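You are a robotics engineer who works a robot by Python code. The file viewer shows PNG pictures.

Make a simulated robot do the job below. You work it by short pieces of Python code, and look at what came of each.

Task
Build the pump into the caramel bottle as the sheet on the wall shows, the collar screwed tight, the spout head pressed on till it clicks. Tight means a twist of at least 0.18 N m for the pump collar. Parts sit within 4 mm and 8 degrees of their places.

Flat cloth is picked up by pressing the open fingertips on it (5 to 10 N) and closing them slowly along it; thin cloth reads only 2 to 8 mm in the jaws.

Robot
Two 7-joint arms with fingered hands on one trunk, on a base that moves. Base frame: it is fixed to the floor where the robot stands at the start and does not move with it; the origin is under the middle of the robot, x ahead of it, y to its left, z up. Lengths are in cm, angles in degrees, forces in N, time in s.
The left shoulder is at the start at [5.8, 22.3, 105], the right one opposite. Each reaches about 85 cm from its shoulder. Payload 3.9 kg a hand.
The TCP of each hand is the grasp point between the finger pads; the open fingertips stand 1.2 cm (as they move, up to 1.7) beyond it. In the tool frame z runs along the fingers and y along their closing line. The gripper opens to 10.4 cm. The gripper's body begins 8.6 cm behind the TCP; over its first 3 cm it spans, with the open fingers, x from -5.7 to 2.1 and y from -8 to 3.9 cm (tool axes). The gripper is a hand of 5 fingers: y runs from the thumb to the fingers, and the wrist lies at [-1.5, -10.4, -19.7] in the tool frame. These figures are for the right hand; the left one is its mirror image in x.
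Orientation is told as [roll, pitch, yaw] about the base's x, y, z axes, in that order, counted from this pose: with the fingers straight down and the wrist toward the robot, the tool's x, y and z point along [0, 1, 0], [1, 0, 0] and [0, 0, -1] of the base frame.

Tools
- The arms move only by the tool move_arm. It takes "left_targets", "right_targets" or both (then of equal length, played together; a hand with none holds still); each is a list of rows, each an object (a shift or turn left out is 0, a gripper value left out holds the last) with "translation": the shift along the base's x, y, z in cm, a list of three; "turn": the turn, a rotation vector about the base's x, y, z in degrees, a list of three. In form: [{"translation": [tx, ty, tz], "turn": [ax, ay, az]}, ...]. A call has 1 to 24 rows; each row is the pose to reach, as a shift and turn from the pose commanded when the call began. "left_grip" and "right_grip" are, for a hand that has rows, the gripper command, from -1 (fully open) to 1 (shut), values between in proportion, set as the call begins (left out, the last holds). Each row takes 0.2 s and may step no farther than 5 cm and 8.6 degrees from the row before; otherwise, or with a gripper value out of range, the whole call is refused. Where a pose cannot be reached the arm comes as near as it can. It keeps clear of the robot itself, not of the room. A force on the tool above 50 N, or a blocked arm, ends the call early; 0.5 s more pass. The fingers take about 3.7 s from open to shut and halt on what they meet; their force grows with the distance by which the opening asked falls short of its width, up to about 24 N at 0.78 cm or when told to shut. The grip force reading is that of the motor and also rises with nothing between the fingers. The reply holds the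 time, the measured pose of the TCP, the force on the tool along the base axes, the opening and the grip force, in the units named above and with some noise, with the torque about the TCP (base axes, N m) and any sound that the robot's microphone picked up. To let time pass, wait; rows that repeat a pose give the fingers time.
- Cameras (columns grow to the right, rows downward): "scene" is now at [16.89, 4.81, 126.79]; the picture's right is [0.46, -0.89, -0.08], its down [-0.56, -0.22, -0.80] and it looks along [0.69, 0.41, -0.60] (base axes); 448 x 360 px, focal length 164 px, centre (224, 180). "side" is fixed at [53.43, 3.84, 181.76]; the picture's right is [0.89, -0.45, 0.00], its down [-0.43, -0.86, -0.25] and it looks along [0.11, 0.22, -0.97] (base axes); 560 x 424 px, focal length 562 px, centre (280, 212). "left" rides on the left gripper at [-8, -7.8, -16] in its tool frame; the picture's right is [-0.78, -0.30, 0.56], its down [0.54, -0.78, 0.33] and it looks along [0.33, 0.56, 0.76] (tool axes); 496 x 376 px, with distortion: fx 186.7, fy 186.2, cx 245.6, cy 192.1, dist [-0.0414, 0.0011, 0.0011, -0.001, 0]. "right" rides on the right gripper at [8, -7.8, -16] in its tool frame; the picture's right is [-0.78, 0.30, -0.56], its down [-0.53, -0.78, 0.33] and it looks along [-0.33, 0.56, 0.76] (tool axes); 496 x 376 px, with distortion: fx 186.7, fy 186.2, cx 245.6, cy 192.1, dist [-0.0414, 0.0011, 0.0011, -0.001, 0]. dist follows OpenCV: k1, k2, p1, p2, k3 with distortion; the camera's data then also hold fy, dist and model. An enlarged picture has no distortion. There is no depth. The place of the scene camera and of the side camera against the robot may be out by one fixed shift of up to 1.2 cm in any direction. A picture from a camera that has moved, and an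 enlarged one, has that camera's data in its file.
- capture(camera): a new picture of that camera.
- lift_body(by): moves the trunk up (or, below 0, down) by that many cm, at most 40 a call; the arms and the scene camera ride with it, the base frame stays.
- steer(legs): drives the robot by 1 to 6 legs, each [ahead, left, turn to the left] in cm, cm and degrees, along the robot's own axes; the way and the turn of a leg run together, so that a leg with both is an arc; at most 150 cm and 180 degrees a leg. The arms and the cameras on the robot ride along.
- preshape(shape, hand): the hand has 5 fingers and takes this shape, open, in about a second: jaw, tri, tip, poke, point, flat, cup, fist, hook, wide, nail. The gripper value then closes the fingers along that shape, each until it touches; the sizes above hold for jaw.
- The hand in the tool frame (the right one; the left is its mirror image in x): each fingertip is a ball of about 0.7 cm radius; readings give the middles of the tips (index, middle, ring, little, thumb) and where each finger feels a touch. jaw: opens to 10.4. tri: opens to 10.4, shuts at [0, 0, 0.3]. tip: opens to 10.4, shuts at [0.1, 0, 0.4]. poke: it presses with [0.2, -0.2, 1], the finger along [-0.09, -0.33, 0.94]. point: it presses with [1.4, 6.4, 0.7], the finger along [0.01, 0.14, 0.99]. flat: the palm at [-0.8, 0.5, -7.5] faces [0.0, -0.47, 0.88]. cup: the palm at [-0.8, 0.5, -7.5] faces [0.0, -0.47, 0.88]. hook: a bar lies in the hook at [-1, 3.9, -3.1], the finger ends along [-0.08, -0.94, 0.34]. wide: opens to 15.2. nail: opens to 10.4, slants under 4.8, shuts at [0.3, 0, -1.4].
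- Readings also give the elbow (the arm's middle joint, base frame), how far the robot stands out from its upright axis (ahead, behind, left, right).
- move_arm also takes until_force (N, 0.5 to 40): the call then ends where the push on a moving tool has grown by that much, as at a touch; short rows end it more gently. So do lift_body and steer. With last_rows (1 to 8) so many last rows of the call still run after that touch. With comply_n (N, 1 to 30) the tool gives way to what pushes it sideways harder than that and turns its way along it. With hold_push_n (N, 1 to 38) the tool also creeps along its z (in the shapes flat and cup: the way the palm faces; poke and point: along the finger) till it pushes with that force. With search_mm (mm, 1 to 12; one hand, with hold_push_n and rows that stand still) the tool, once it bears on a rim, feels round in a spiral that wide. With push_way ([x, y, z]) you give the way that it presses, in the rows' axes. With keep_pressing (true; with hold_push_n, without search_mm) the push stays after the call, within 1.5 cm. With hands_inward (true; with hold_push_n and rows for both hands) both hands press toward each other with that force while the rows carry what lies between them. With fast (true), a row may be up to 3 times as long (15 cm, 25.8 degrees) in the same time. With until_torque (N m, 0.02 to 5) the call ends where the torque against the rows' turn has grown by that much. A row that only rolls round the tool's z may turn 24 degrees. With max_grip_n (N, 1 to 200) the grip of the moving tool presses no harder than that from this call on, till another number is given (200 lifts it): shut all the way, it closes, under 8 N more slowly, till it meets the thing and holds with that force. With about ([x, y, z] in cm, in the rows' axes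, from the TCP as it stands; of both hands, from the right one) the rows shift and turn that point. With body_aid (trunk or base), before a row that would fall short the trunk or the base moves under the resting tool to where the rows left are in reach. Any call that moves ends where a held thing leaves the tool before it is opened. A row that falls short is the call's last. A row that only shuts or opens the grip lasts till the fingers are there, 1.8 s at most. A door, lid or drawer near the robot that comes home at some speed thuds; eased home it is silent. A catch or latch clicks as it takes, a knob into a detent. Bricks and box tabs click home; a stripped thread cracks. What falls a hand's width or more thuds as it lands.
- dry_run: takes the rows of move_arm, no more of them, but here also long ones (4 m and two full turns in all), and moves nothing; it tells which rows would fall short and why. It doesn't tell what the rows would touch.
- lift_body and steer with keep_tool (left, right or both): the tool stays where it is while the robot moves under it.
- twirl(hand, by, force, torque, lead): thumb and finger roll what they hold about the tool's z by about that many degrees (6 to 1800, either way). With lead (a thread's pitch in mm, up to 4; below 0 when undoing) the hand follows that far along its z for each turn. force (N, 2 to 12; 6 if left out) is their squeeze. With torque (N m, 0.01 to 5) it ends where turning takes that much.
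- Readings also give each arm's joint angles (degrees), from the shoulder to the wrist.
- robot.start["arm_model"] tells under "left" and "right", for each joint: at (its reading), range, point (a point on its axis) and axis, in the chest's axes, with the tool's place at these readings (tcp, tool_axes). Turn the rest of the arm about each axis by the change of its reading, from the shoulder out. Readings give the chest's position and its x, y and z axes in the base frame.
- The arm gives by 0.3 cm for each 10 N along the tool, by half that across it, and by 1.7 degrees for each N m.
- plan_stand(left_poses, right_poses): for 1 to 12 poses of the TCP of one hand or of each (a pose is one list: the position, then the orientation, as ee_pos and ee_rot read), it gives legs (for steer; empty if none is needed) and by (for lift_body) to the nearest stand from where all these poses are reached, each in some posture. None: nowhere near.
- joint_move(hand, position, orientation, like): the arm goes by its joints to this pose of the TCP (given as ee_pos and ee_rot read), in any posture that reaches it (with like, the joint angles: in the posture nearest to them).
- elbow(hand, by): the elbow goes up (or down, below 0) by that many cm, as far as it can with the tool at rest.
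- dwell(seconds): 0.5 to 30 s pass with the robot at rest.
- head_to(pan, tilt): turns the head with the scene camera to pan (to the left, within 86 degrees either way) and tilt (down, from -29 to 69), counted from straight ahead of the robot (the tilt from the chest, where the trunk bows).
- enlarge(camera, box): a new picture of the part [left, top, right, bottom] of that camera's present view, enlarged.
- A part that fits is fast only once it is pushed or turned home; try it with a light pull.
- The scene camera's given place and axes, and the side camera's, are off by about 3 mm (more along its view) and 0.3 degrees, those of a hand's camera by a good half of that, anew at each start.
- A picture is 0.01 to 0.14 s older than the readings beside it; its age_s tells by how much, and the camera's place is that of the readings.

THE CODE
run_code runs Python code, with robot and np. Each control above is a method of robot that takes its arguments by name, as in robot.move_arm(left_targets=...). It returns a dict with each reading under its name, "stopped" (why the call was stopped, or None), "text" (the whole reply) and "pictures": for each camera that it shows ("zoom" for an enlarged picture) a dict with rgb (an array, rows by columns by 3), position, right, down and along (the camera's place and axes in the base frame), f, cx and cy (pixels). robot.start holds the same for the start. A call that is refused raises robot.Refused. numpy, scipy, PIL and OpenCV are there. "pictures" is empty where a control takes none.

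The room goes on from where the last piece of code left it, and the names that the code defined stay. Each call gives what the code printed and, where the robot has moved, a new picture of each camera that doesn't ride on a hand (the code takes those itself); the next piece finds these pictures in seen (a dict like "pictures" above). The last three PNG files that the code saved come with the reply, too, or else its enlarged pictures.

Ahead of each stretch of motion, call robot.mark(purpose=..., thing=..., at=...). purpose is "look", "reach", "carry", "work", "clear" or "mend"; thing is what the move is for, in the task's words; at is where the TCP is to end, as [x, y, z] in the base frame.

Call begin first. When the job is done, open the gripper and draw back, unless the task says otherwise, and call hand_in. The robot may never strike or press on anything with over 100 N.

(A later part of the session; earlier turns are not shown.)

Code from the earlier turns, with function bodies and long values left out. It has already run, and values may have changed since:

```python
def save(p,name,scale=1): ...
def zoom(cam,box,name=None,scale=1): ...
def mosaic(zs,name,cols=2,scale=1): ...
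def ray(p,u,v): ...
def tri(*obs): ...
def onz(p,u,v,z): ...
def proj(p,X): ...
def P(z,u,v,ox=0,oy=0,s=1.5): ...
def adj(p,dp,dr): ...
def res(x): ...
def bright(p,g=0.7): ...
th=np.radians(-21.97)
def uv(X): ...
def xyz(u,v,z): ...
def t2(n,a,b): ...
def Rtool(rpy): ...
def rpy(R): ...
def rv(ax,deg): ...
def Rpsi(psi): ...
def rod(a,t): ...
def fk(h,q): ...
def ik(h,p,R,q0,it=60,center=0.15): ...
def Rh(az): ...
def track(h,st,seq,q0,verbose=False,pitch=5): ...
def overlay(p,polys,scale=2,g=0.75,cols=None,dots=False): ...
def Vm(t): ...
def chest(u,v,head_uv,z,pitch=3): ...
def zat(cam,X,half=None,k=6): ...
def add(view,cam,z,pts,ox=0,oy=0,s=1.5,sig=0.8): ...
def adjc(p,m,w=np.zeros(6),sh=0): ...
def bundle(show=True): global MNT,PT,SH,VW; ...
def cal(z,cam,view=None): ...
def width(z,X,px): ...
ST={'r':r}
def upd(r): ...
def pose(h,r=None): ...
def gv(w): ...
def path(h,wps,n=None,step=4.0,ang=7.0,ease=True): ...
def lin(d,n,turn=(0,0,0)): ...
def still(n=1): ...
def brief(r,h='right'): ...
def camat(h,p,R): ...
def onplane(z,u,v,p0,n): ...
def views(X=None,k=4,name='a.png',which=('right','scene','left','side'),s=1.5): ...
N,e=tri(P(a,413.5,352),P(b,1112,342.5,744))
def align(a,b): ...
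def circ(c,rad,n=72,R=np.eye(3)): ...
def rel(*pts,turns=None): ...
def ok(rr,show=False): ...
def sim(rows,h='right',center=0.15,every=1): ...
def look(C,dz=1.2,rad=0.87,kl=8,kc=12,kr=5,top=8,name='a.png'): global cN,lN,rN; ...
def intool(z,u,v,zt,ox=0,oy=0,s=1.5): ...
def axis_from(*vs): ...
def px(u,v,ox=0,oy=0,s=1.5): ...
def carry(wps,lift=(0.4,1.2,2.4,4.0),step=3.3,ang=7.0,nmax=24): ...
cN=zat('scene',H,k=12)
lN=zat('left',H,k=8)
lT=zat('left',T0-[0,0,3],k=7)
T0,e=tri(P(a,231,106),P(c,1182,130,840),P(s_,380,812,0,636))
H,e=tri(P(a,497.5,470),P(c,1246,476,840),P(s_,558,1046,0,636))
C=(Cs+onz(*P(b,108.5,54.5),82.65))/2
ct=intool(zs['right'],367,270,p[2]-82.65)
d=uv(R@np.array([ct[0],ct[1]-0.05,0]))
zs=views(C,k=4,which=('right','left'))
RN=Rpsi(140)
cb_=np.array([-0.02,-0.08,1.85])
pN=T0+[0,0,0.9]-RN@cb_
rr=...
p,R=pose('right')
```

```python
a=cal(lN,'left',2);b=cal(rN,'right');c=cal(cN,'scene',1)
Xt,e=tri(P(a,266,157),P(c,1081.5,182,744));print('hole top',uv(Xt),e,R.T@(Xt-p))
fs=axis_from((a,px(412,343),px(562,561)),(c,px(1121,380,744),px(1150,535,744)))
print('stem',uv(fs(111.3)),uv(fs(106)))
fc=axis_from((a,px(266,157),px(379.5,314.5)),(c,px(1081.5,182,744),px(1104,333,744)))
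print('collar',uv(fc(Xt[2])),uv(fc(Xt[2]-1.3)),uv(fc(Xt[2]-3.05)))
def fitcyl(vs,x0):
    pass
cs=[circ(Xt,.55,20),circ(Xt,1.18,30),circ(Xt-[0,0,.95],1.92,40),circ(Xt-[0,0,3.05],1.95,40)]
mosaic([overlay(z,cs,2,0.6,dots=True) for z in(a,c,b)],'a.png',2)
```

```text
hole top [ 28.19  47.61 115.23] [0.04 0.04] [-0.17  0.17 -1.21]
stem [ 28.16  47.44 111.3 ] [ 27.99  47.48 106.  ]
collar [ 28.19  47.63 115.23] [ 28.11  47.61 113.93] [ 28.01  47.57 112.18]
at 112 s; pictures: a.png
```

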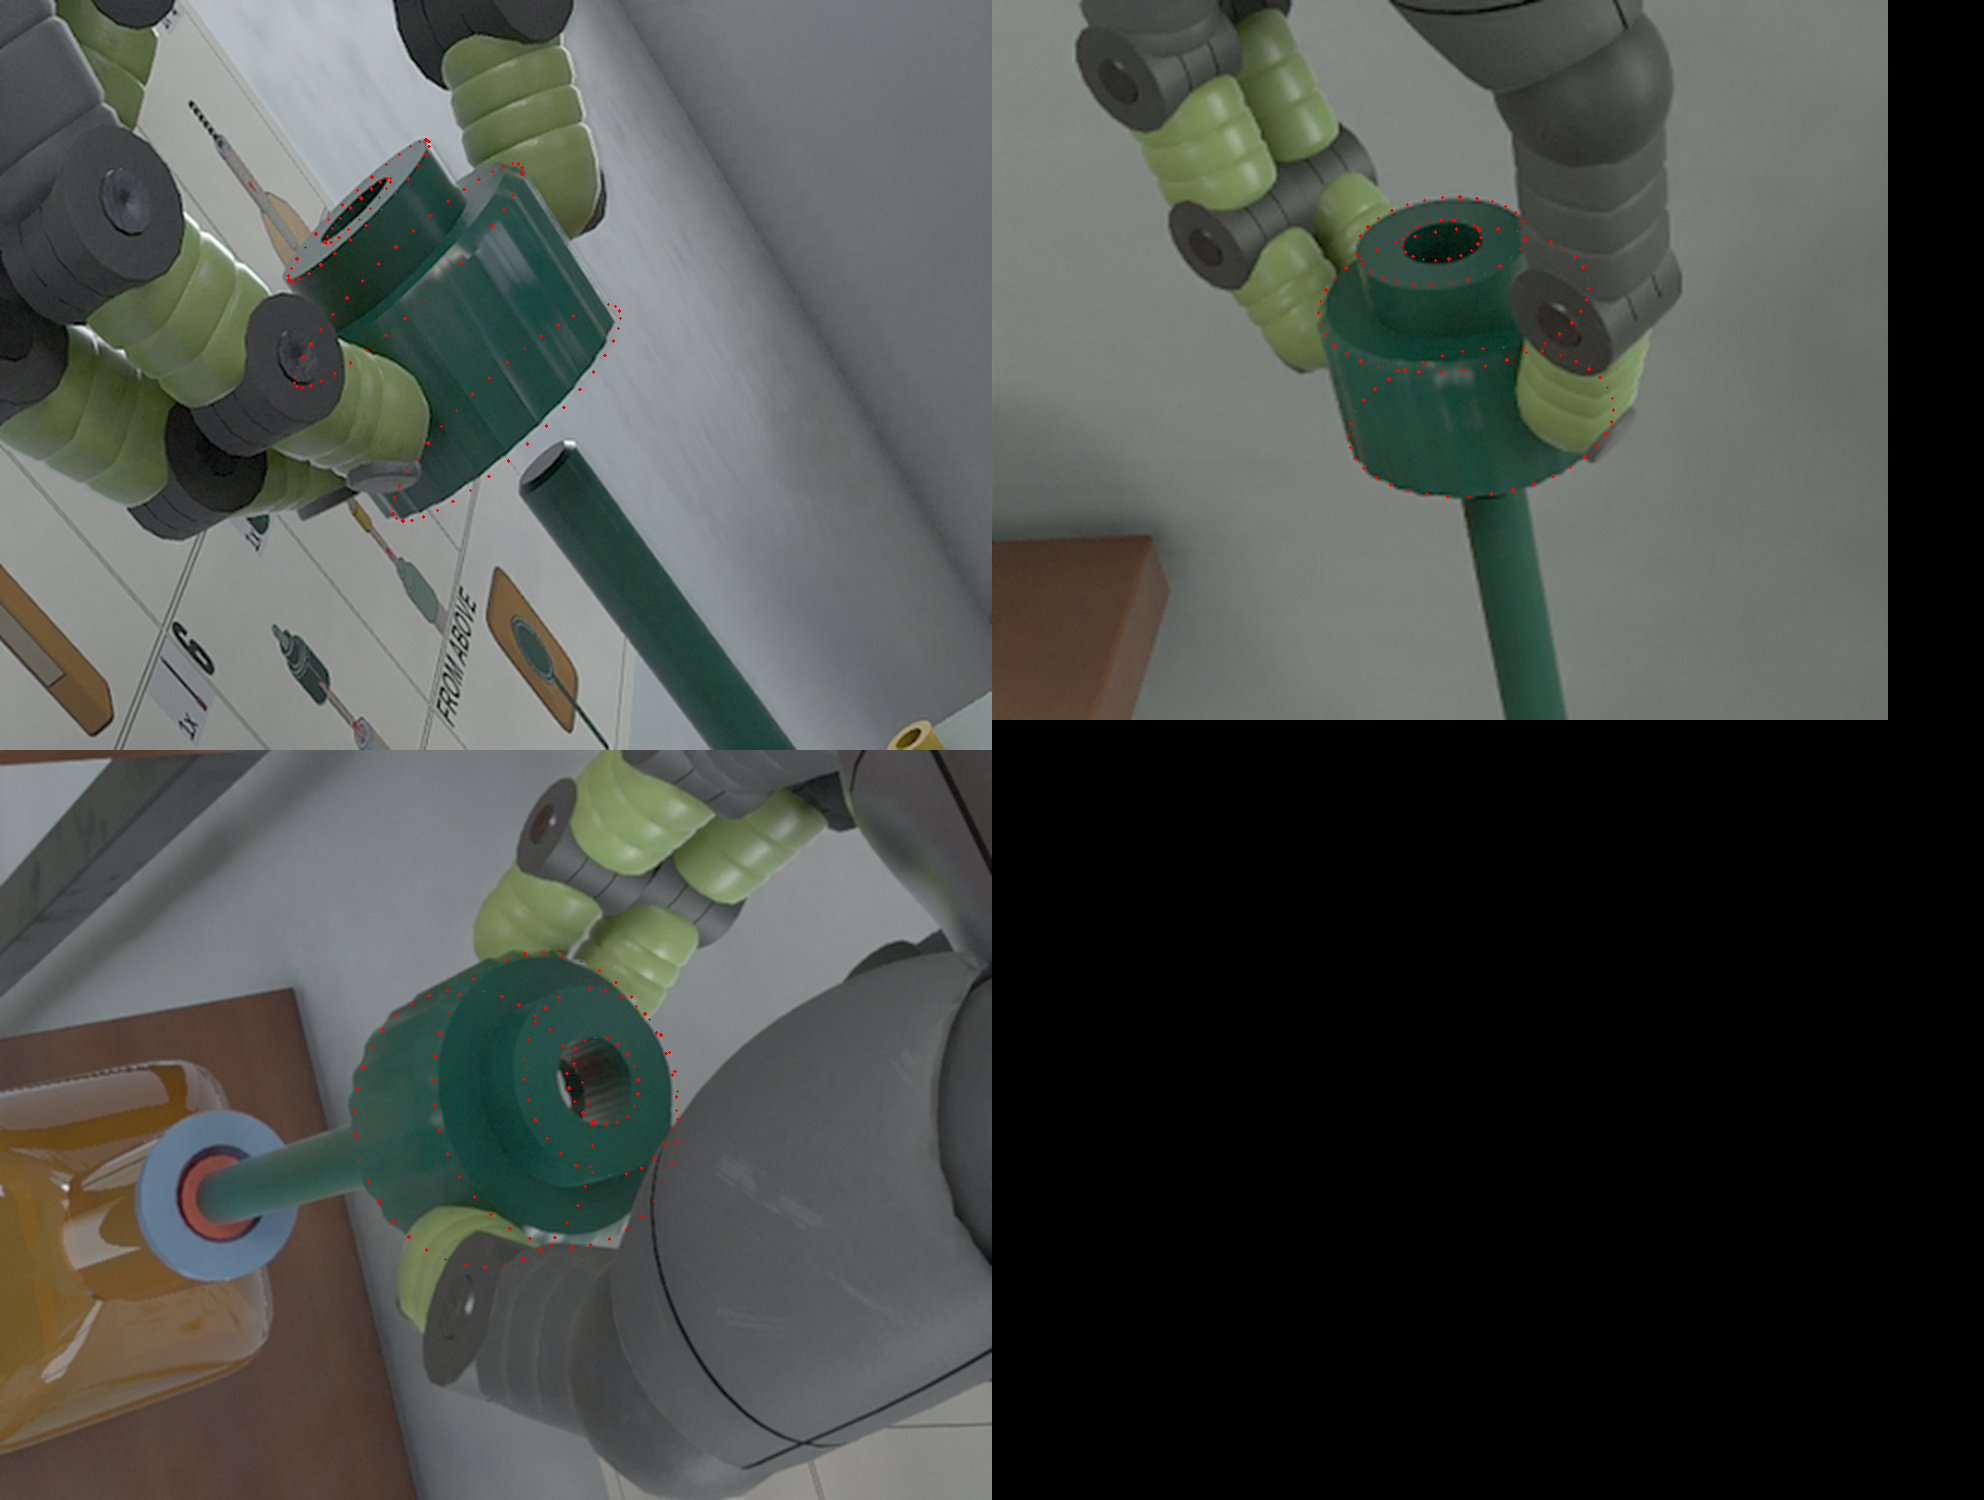

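```python
l7=zat('left',H+[0,0,4],k=5);c7=zat('scene',H+[0,0,4],k=8)
cs=[circ(H,.87,20),circ(H,1.5,30),circ(T0,.4,12),np.linspace(H,T0,12),circ(N-[0,0,2],1.53,30)]
mosaic([overlay(cal(l7,'left',2),cs,2,dots=True),overlay(cal(c7,'scene',1),cs,2,dots=True)],'a.png')
print(l7['position'],lT['position'],l7['along']*100,lT['along']*100)
```

```text
[ 12.48  36.54 120.2 ] [ 12.63  36.45 120.18] [ 79.9   24.05 -55.12] [ 79.84  23.83 -55.3 ]
at 112 s; pictures: a.png
```

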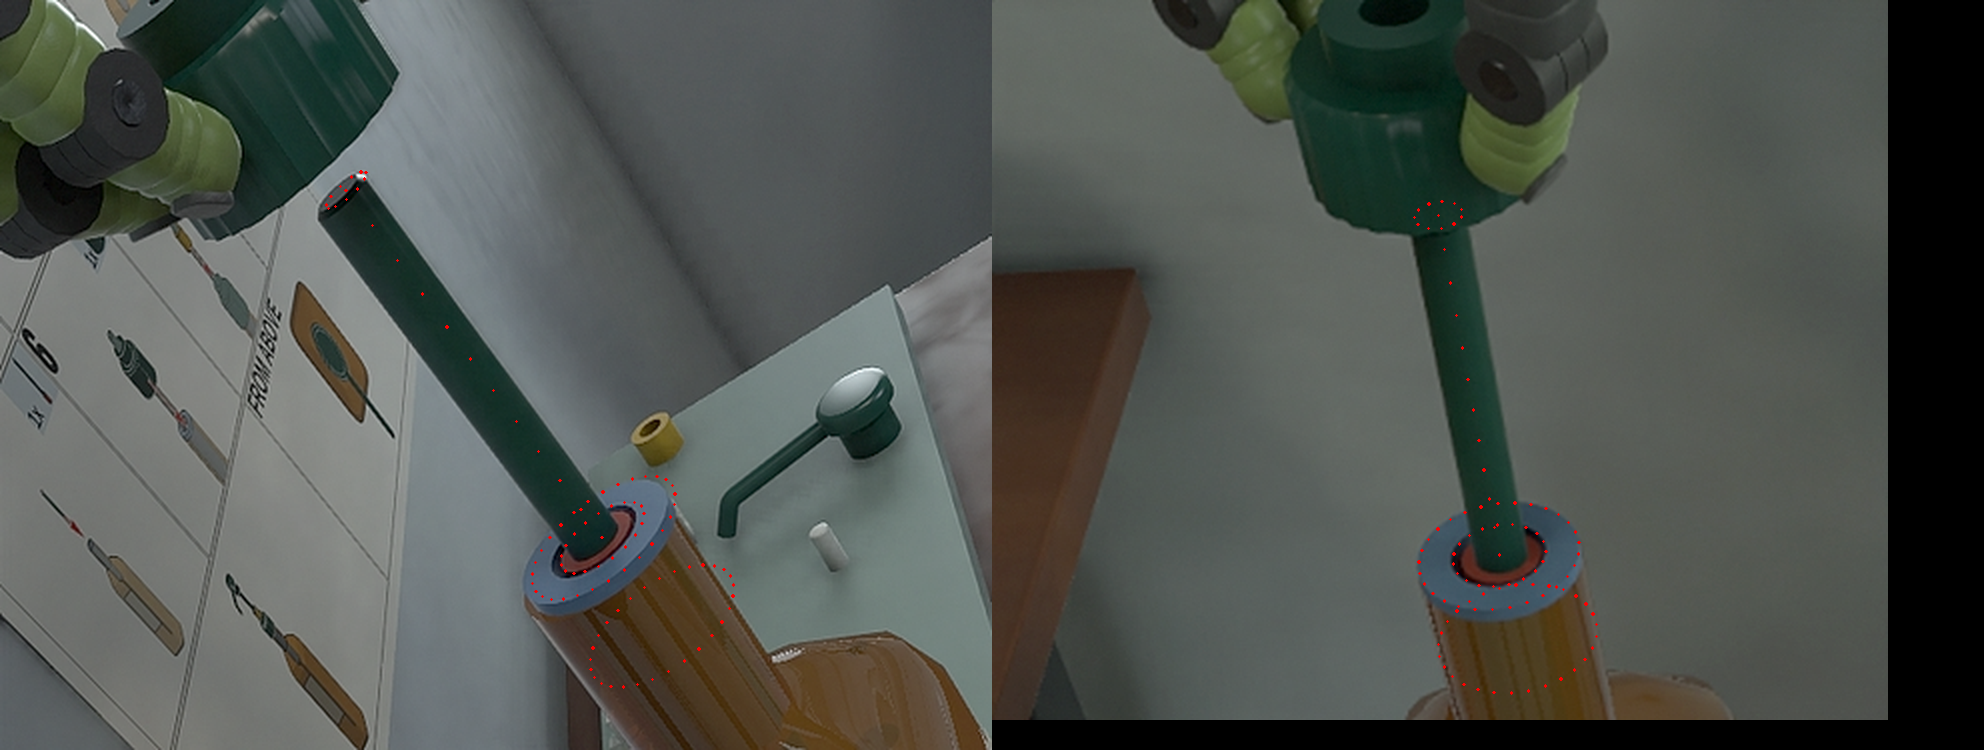

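```python
a=cal(l7,'left',2);c=cal(c7,'scene',1)
fn=axis_from((a,px((531+681)/2,(612+517)/2,s=2),px((615+765)/2,(742+643)/2,s=2)),(c,px((1428+1590)/2,(612+598)/2,992,s=2),px((1451+1611)/2,(715+700)/2,992,s=2)))
print('neck',uv(fn(103.2)),uv(fn(101)))
rr=rel(*[(0,-0.2,-z) for z in (0.7,1.5,2.1,2.5,2.8,3.1,3.5,4.0,4.6)])
r=brief(robot.move_arm(right_targets=rr,until_force=2))
p,R=pose('right');look(H,dz=5,kl=5,kc=8,kr=4,top=9)
```

```text
neck [ 27.9   47.44 103.2 ] [ 27.86  47.51 101.  ]
t 114.2 stop None | uv [ 28.13  47.3  109.45] rot [0.0, -0.3, 118.1] F [ 0.43  0.28 -0.4 ] M [-0.02, -0.01, 0.02] gap 3.1 grip 14.0
  tips [[0.79, 2.1, 0.37], [-0.99, 2.21, 0.42], [-2.49, -0.38, -6.53], [-3.67, -0.65, -7.12], [0.06, -2.52, 0.43]] q [100.8, 18.9, -75.7, 94.0, -100.0, 73.6, -149.2] elbow [ 65.58  34.9  120.54] chest z 115.96
  >> right_touch: [[0.61, 1.71, 0.41], [-0.79, 1.66, 0.43], -, -, [0.04, -2.04, 0.35]]
  >> right joints allow a turn about the tool's z of: [130.0, -10.0]
at 114 s; pictures: scene, side, a.png
```

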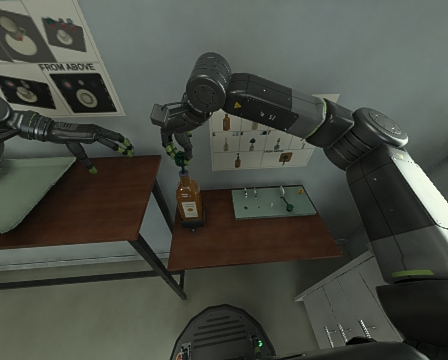

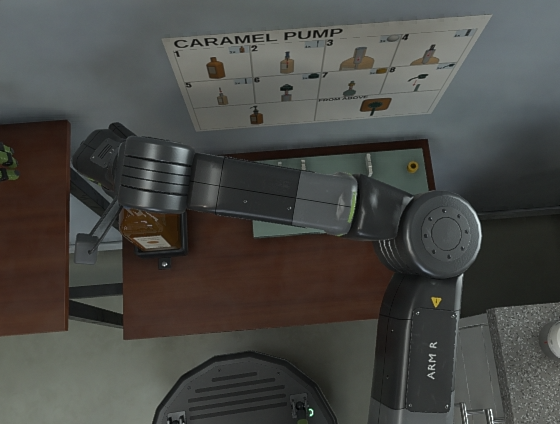

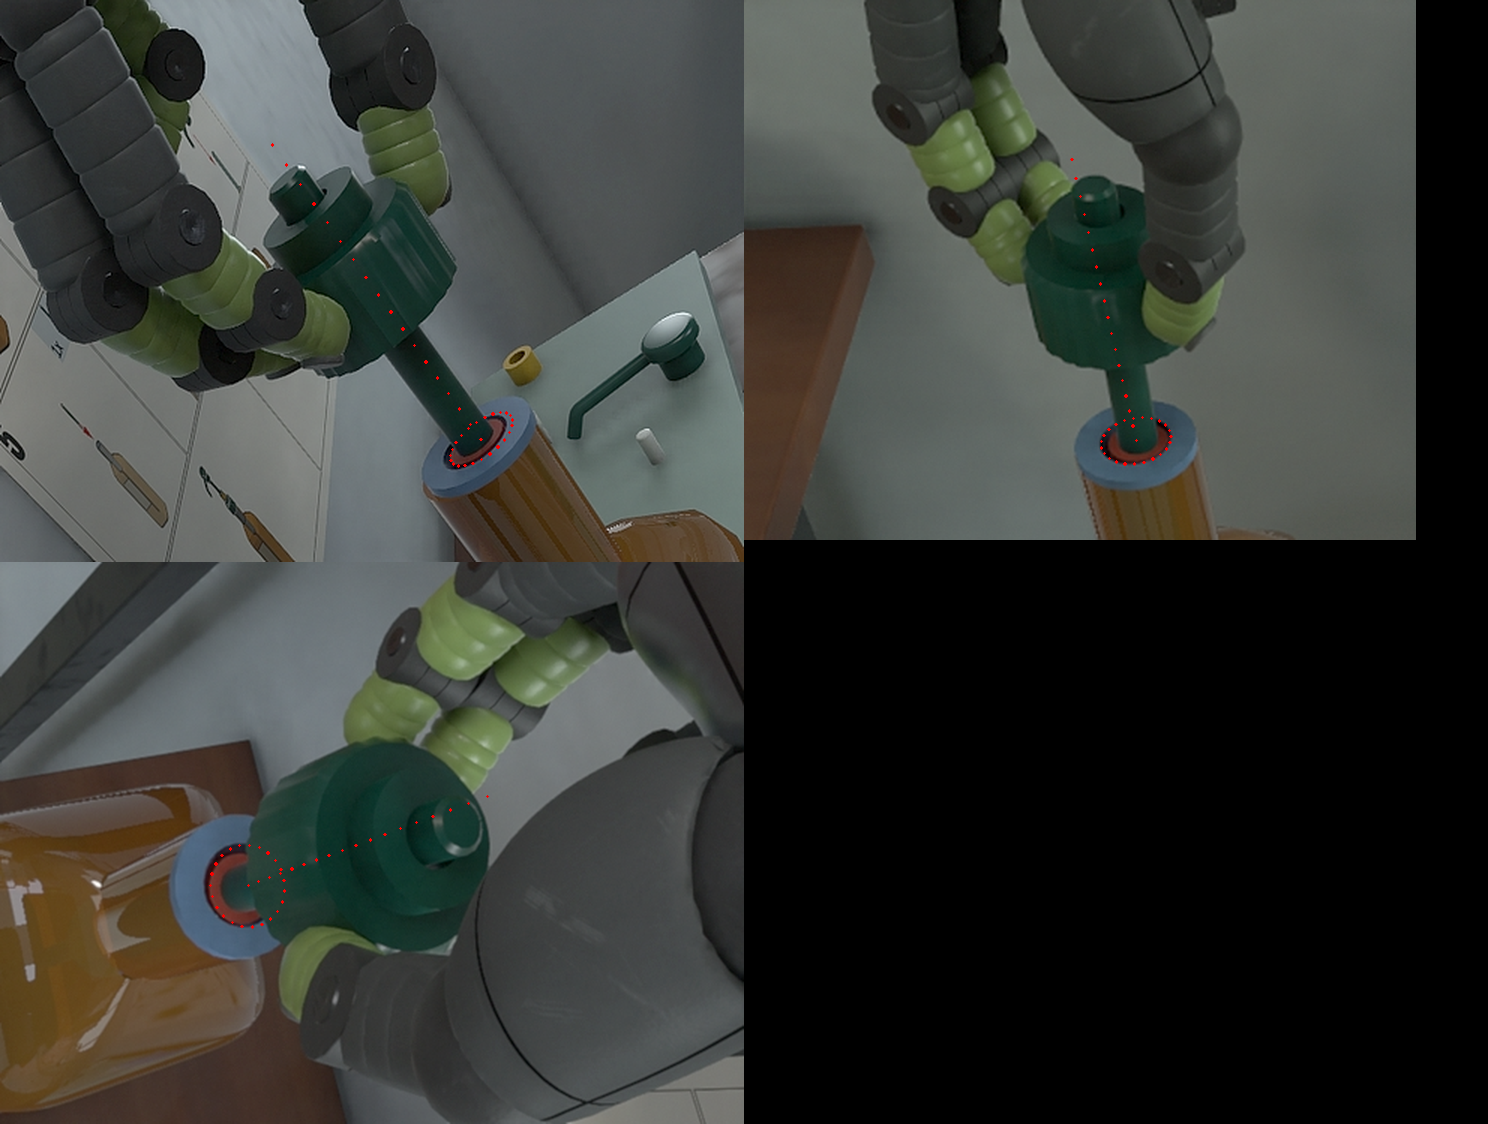

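```python
a=cal(lN,'left',2);c=cal(cN,'scene',1)
Tn,e=tri(P(a,286,179),P(c,1095,186,744));print('stem top',uv(Tn),e)
Hn,e=tri(P(a,475.5,442),P(c,1135.5,442,744));print('bore',uv(Hn),e)
Xt,e=tri(P(a,307,205),P(c,1099.5,214,744));print('boss',uv(Xt),e,R.T@(Xt-p))
l7=zat('left',H+[0,0,3.5],k=6);c7=zat('scene',H+[0,0,3.5],k=10)
Nn=fn(103.4)
cs=[circ(Xt,1.18,30),circ(Xt-[0,0,.95],1.92,40),circ(Xt-[0,0,3.0],1.95,40),circ(Nn,1.53,30),circ(Nn-[0,0,1],1.53,30)]
mosaic([overlay(cal(l7,'left',2),cs,2,.6,dots=True),overlay(cal(c7,'scene',1),cs,2,.6,dots=True)],'a.png')
```

```text
stem top [ 28.3   47.5  111.29] [0.04 0.04]
bore [ 27.95  47.34 103.6 ] [0.08 0.08]
boss [ 28.28  47.44 110.57] [0.06 0.06] [-0.2  -0.02 -1.12]
at 114 s; pictures: a.png
```

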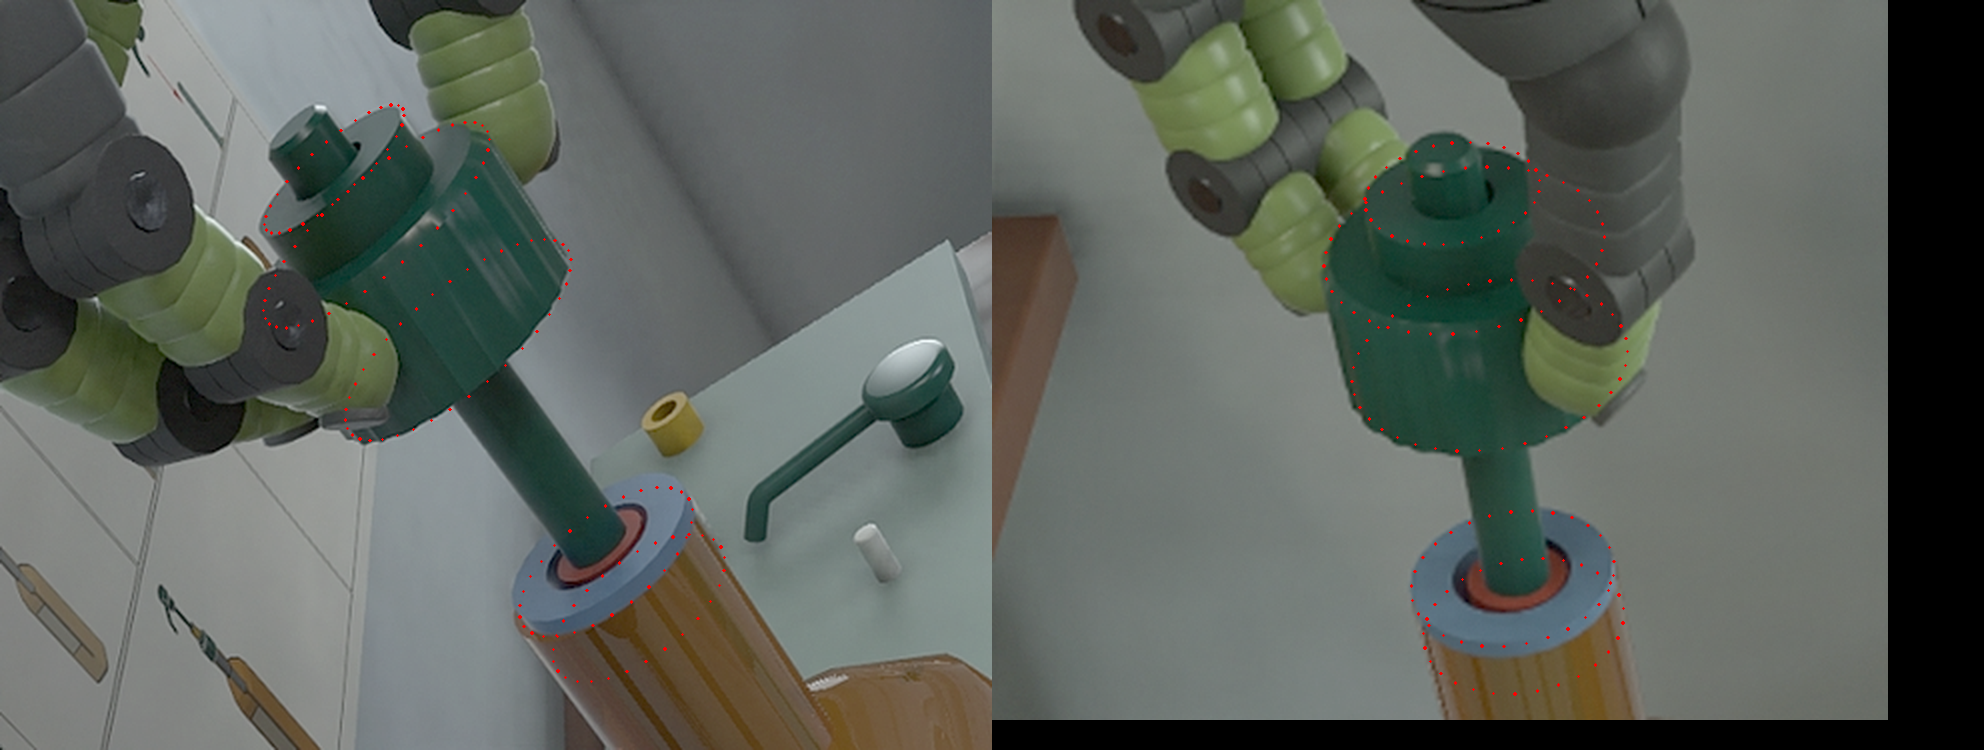

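```python
rr=rel((-.15,-.02,-.8),(-.3,-.03,-1.8),*[(-.33,-.03,-z) for z in (2.8,3.5,3.9,4.25,4.55,4.8,5.05,5.3,5.5,5.7)])
r=brief(robot.move_arm(right_targets=rr,until_force=3))
p,R=pose('right');look(H,dz=3,kl=5,kc=8,kr=3,top=9)
```

```text
t 117.4 stop stopped in row 11 (right hand): the force on the tool changed by as much as was asked; the commanded pose now lies on the row's line, as far along as the tool got | uv [ 27.81  47.26 104.42] rot [0.0, -0.3, 118.1] F [-0.95 -0.06  2.5 ] M [0.01, 0.0, -0.02] gap 3.05 grip 14.4
  tips [[0.79, 2.1, 0.37], [-0.78, 2.17, 0.39], [-2.49, -0.38, -6.53], [-3.67, -0.65, -7.12], [-0.02, -2.48, 0.34]] q [96.3, 19.4, -78.8, 96.6, -105.1, 69.9, -147.0] elbow [ 65.94  35.14 117.93] chest z 115.96
  >> right_touch: [[0.73, 1.61, 0.44], [-0.64, 1.74, 0.42], -, -, [-0.16, -2.05, 0.35]]
  >> right joints allow a turn about the tool's z of: [130.0, -10.0]
  >> stopped in row 11 (right hand): the force on the tool changed by as much as was asked; the commanded pose now lies on the row's line, as far along as the tool got
at 117 s; pictures: scene, side, a.png
```

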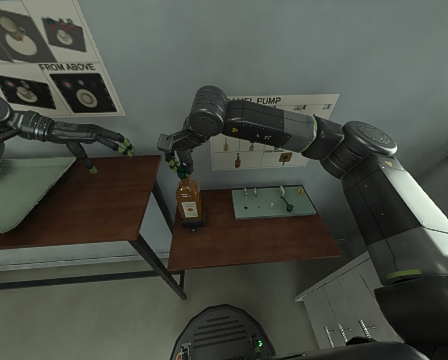

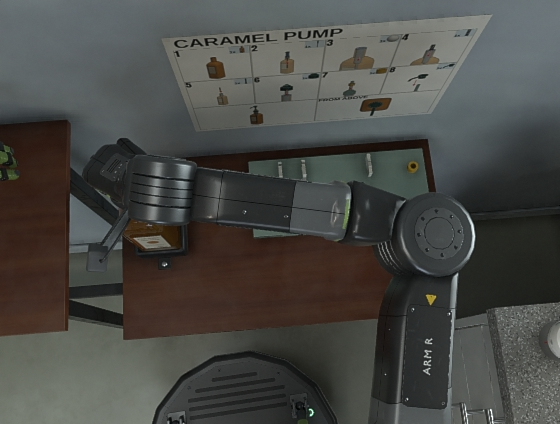

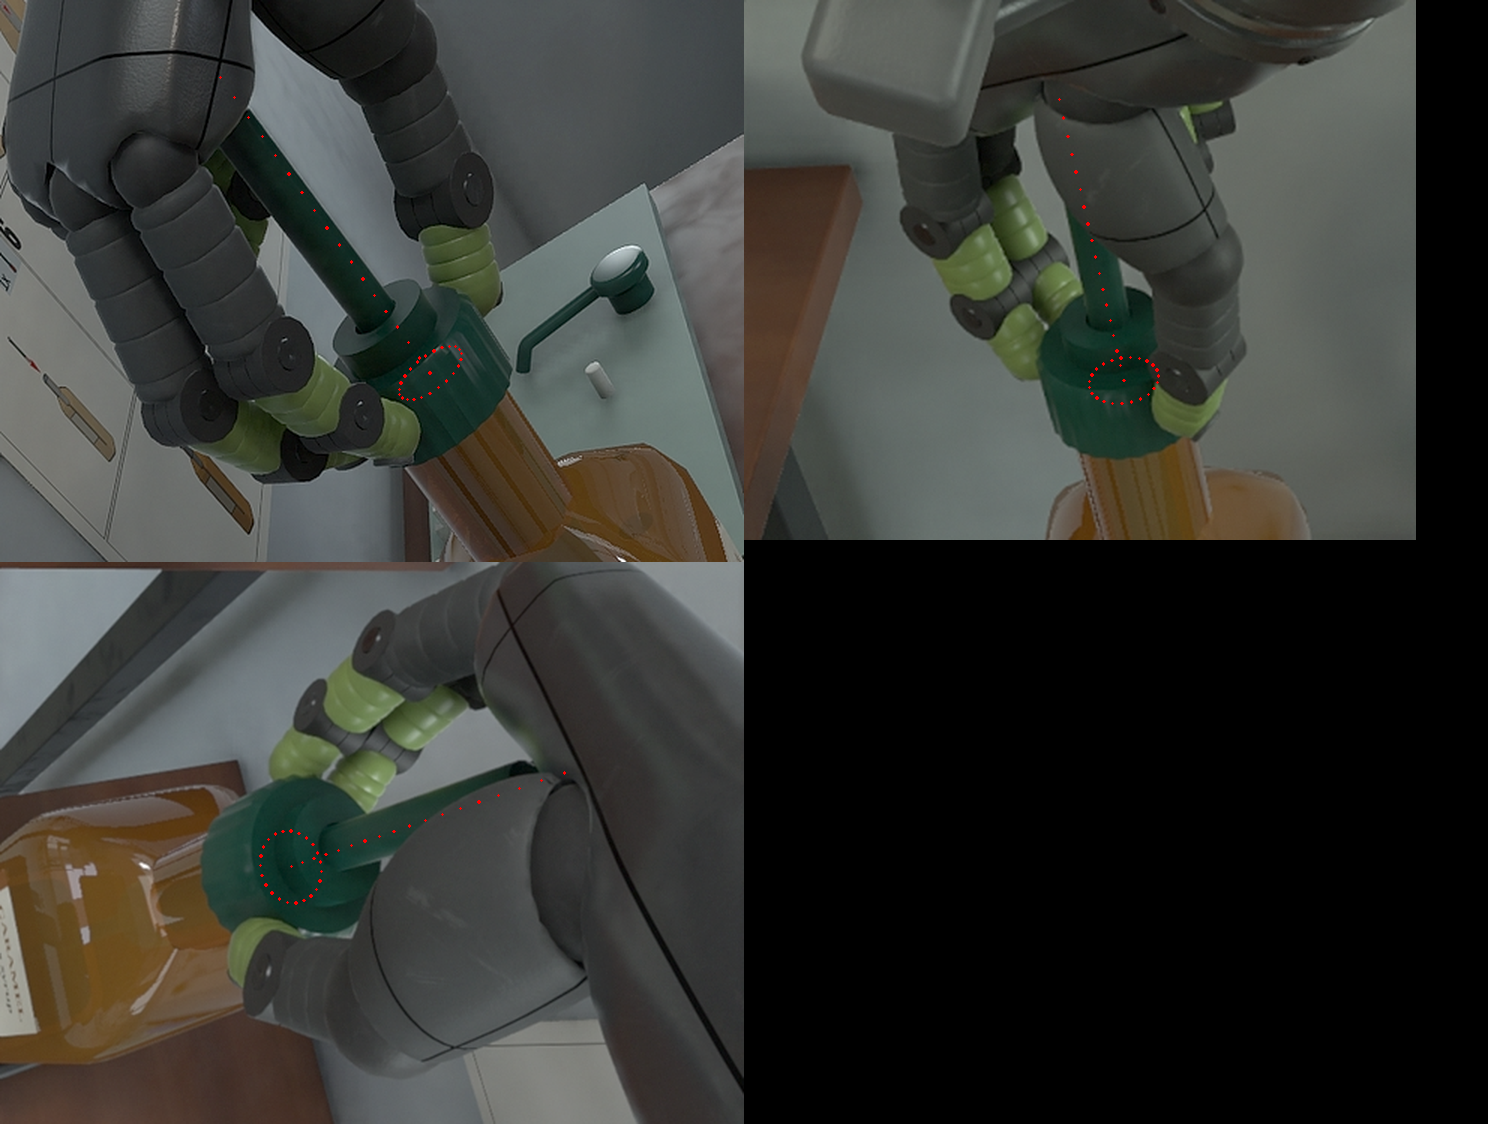

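```python
def roll(deg,step=12,ramp=True):
    n=max(1,int(np.ceil(abs(deg)/step)))+(1 if ramp else 0);w=np.ones(n)
    if ramp and n>2:w[[0,-1]]=.5
    return [{'translation':[0,0,0],'turn':[0,0,float(x)]} for x in np.cumsum(w)/w.sum()*deg]
rr=roll(-110,14);print(ok(rr,True))
robot.mark(purpose='work',thing='pump collar',at=list(p-[0,0,.6]))
ab=R@np.array([-.07,-.12,0])
try:
    r=brief(robot.move_arm(right_targets=rr,about=[float(x) for x in ab],hold_push_n=3,until_torque=0.2))
    p,R=pose('right');look(H,dz=3,kl=5,kc=8,kr=3,top=9)
except robot.Refused as ex: print('refused',ex)
```

```text
every row is in reach
right fingertips at the last pose, as now bent (base frame): [[45.4, 34.6, 104.1], [45.7, 33.0, 104.1], [43.3, 30.9, 111.0], [43.3, 29.7, 111.6], [40.9, 33.1, 104.2]]
True
t 119.7 stop None | uv [ 28.    47.46 104.32] rot [0.2, -0.5, 7.8] F [-1.23  1.44  3.2 ] M [0.0, 0.04, 0.02] gap 3.05 grip 14.0
  tips [[0.86, 2.15, 0.41], [-0.78, 2.17, 0.39], [-2.49, -0.38, -6.53], [-3.67, -0.65, -7.12], [0.07, -2.5, 0.25]] q [108.6, -10.0, -95.2, 67.2, -98.8, 116.5, -45.8] elbow [ 49.39  33.34 124.09] chest z 115.8
  >> right_touch: [[0.67, 1.57, 0.43], [-0.71, 1.68, 0.42], -, -, [0.0, -2.05, 0.33]]
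  >> right joints allow a turn about the tool's z of: [30.0, -120.0]
at 120 s; pictures: scene, side, a.png
```

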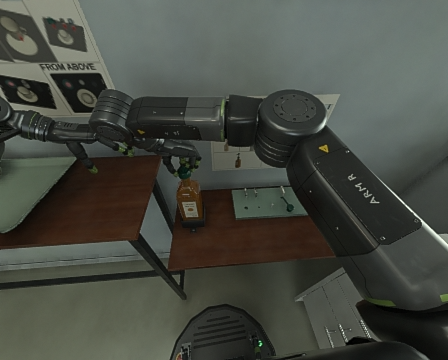

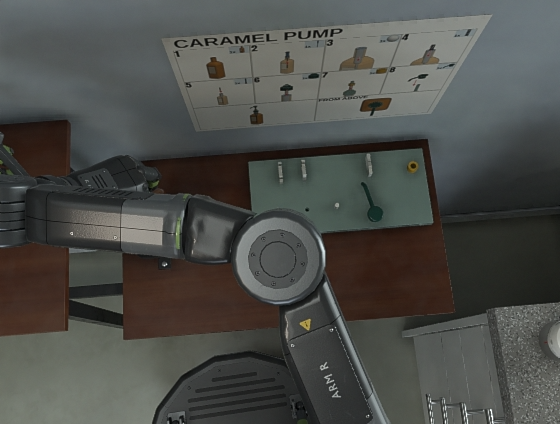

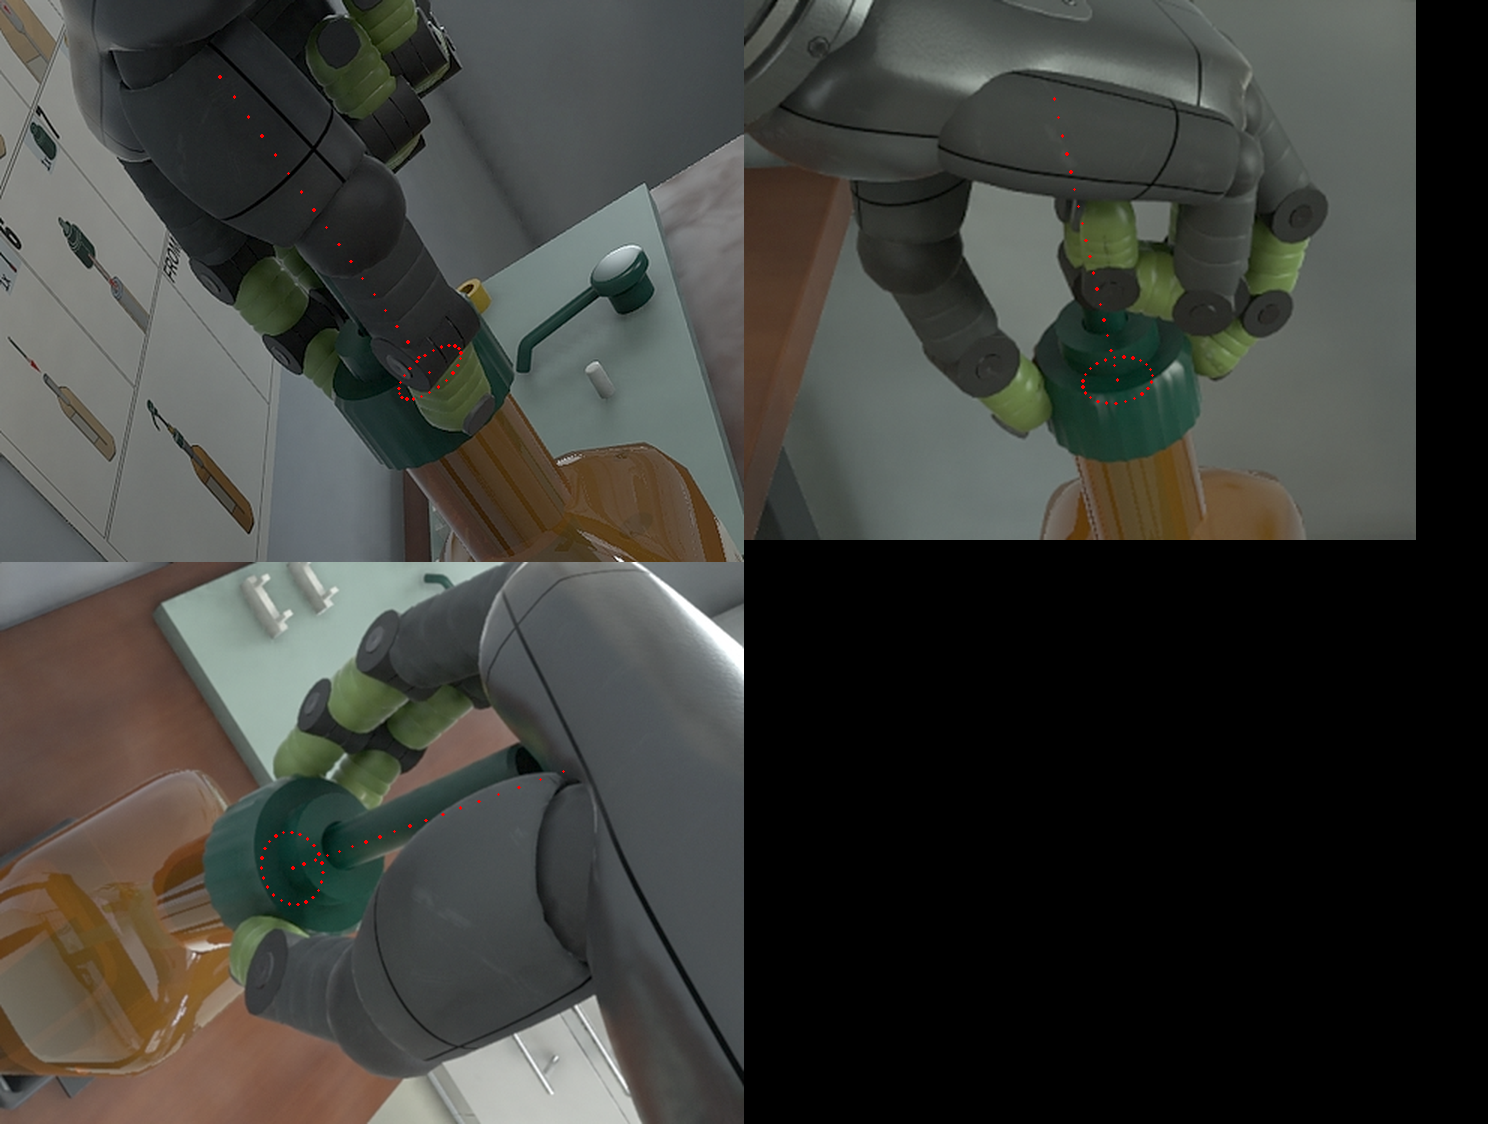

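```python
def psi_now(): return ST['r']['right_ee_rot'][2]-np.degrees(th)
def stroke(step=14,tq=0.15,to=30):
    p,R=pose('right');ab=[float(x) for x in R@np.array([-.07,-.12,0])]
    r=upd(robot.move_arm(right_targets=still(3)+roll(142-psi_now(),20),about=ab,right_grip=gv(4.9)))
    if r['stopped'] or 'out of reach' in r['text']: brief(r);return False
    r=upd(robot.move_arm(right_targets=still(1),right_grip=1,max_grip_n=14))
    print('regrip',uv(r['right_ee_pos']),r.get('right_touch'),r.get('right_mean force'))
    if r['stopped'] or not 2.7<r['right_finger_gap']<3.9: brief(r);return False
    p,R=pose('right');ab=[float(x) for x in R@np.array([-.07,-.12,0])]
    r=brief(robot.move_arm(right_targets=roll(to-psi_now(),step),about=ab,hold_push_n=2.5,until_torque=tq))
    return not r['stopped']
for i in range(2):
    if not stroke(): break
p,R=pose('right');look(H,dz=3,kl=5,kc=8,kr=3,top=9)
```

```text
regrip [ 27.73  47.28 104.23] [[0.72, 1.46, 0.37], [-0.76, 1.71, 0.32], None, None, [-0.04, -2.0, 0.24]] [-0.37, -0.15, 0.14]
t 127.2 stop None | uv [ 27.93  47.48 104.12] rot [0.1, -0.2, 8.0] F [0.57 1.52 2.4 ] M [0.01, 0.0, 0.04] gap 3.07 grip 14.2
  tips [[0.93, 1.91, 0.42], [-0.93, 2.2, 0.37], [-2.53, -0.55, -6.52], [-3.72, -0.58, -7.01], [-0.05, -2.48, 0.23]] q [110.0, -10.1, -97.0, 67.0, -96.7, 115.0, -45.9] elbow [ 49.34  32.94 124.51] chest z 115.66
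  >> right_touch: [[0.73, 1.49, 0.39], [-0.82, 1.74, 0.34], -, -, [-0.11, -1.99, 0.27]]
  >> right joints allow a turn about the tool's z of: [30.0, -120.0]
regrip [ 27.74  47.29 104.07] [[0.58, 1.52, 0.43], [-0.64, 1.73, 0.4], None, None, [-0.04, -2.09, 0.28]] [-0.26, 0.48, 0.28]
t 134.8 stop None | uv [ 28.07  47.54 103.99] rot [-0.2, 0.0, 8.0] F [1.09 1.84 1.1 ] M [0.02, -0.03, 0.02] gap 2.99 grip 9.9
  tips [[0.89, 1.91, 0.34], [-0.86, 2.12, 0.4], [-2.5, -0.42, -6.45], [-3.78, -0.62, -6.98], [-0.09, -2.63, 0.34]] q [109.9, -10.1, -97.3, 67.2, -96.4, 114.7, -45.8] elbow [ 49.2   33.4  124.66] chest z 115.73
  >> right_touch: [[0.64, 1.49, 0.4], [-0.7, 1.66, 0.37], -, -, [-0.17, -2.11, 0.31]]
  >> right joints allow a turn about the tool's z of: [30.0, -120.0]
at 135 s; pictures: scene, side, a.png
```

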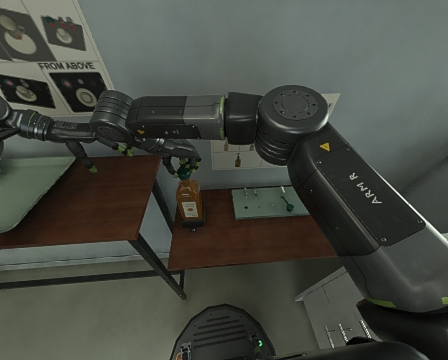

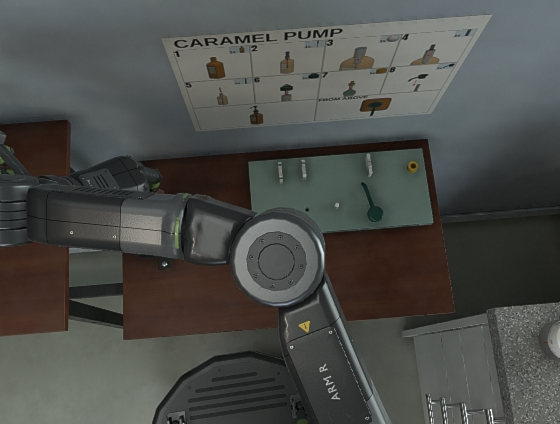

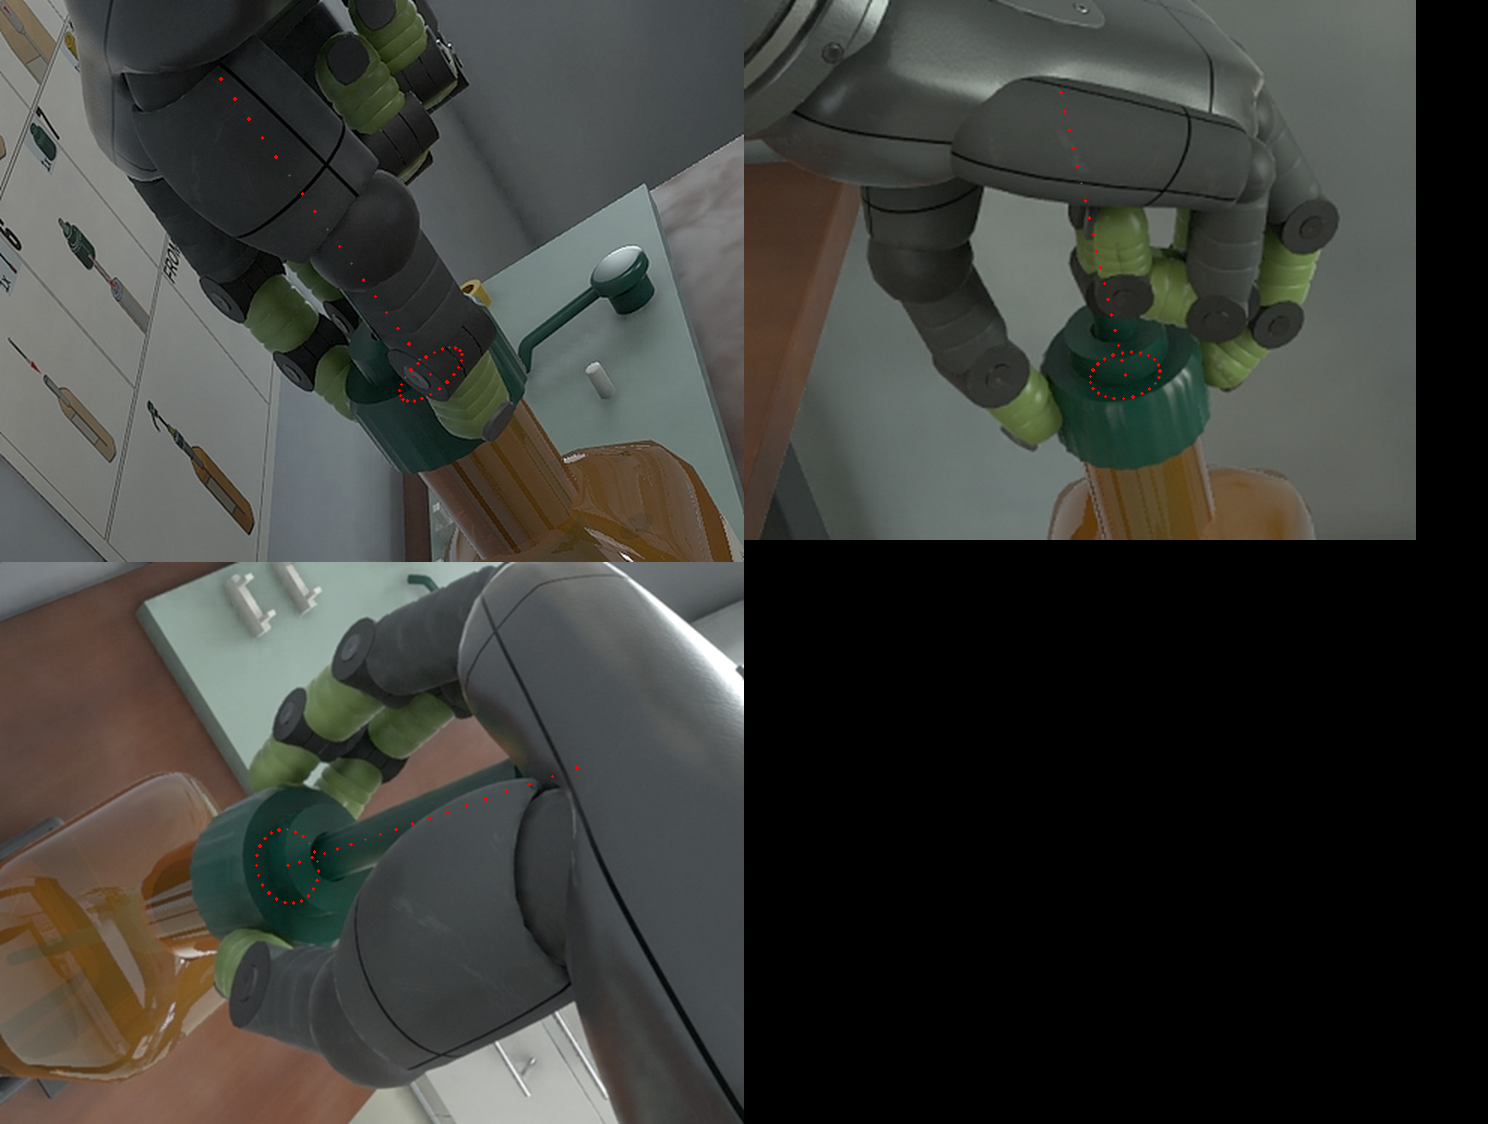

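```python
def stroke(step=10,tq=0.15,to=32,up=0.05,A0=(-.12,-.15),A1=(-.12,-.15)):
    p,R=pose('right');ab=[float(x) for x in R@np.array([*A0,0])]
    back=roll(142-psi_now(),20)
    for i,b_ in enumerate(back): b_['translation']=[0,0,up*(i+1)/len(back)]
    r=upd(robot.move_arm(right_targets=still(3)+back,about=ab,right_grip=gv(4.9)))
    if r['stopped'] or 'out of reach' in r['text']: brief(r);return False
    r=upd(robot.move_arm(right_targets=still(1),right_grip=1,max_grip_n=16))
    print('regrip',uv(r['right_ee_pos']),r.get('right_touch'),r.get('right_mean force'),r['right_grip_force'])
    if r['stopped'] or not 2.7<r['right_finger_gap']<3.9: brief(r);return False
    p,R=pose('right');ab=[float(x) for x in R@np.array([*A1,0])]
    r=brief(robot.move_arm(right_targets=roll(to-psi_now(),step),about=ab,hold_push_n=2,until_torque=tq))
    return not r['stopped'] and r['right_moment'][2]<0.08
go=stroke(up=0.18,A0=(-.07,-.12))
if go: go=stroke()
p,R=pose('right');look(H,dz=3,kl=5,kc=8,kr=3,top=9)
```

```text
regrip [ 27.72  47.24 104.15] [[0.68, 1.49, 0.36], [-0.66, 1.65, 0.44], None, None, [-0.11, -2.22, 0.26]] [-0.28, 0.58, 0.15] 11.4
t 143.1 stop None | uv [ 28.08  47.45 104.03] rot [-0.2, -0.1, 9.8] F [0.85 1.1  1.7 ] M [0.0, -0.03, 0.02] gap 3.12 grip 12.4
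  tips [[0.88, 1.93, 0.38], [-0.9, 1.93, 0.36], [-2.53, -0.34, -6.6], [-3.63, -0.6, -7.02], [-0.02, -2.51, 0.25]] q [110.3, -9.7, -97.6, 68.2, -96.5, 113.9, -47.0] elbow [ 49.7   33.49 124.74] chest z 115.73
  >> right_touch: [[0.72, 1.43, 0.44], [-0.81, 1.63, 0.38], -, -, [-0.07, -2.1, 0.29]]
  >> right joints allow a turn about the tool's z of: [30.0, -120.0]
regrip [ 27.81  47.28 103.88] [[0.69, 1.42, 0.49], [-0.88, 1.57, 0.35], None, None, [0.06, -2.06, 0.22]] [-0.37, 0.12, 0.06] 11.6
t 151.3 stop None | uv [ 28.05  47.54 103.69] rot [0.2, -0.4, 10.3] F [-0.22  0.56  1.1 ] M [0.01, 0.0, 0.02] gap 2.96 grip 11.0
  tips [[0.83, 1.89, 0.4], [-0.87, 2.1, 0.33], [-2.59, -0.41, -6.56], [-3.77, -0.54, -7.02], [0.01, -2.64, 0.29]] q [110.2, -9.5, -97.9, 68.8, -96.9, 113.5, -46.9] elbow [ 49.8   33.22 124.49] chest z 115.65
  >> right_touch: [[0.72, 1.47, 0.35], [-0.83, 1.59, 0.38], -, -, [-0.09, -2.16, 0.2]]
  >> right joints allow a turn about the tool's z of: [30.0, -120.0]
at 151 s; pictures: scene, side, a.png
```

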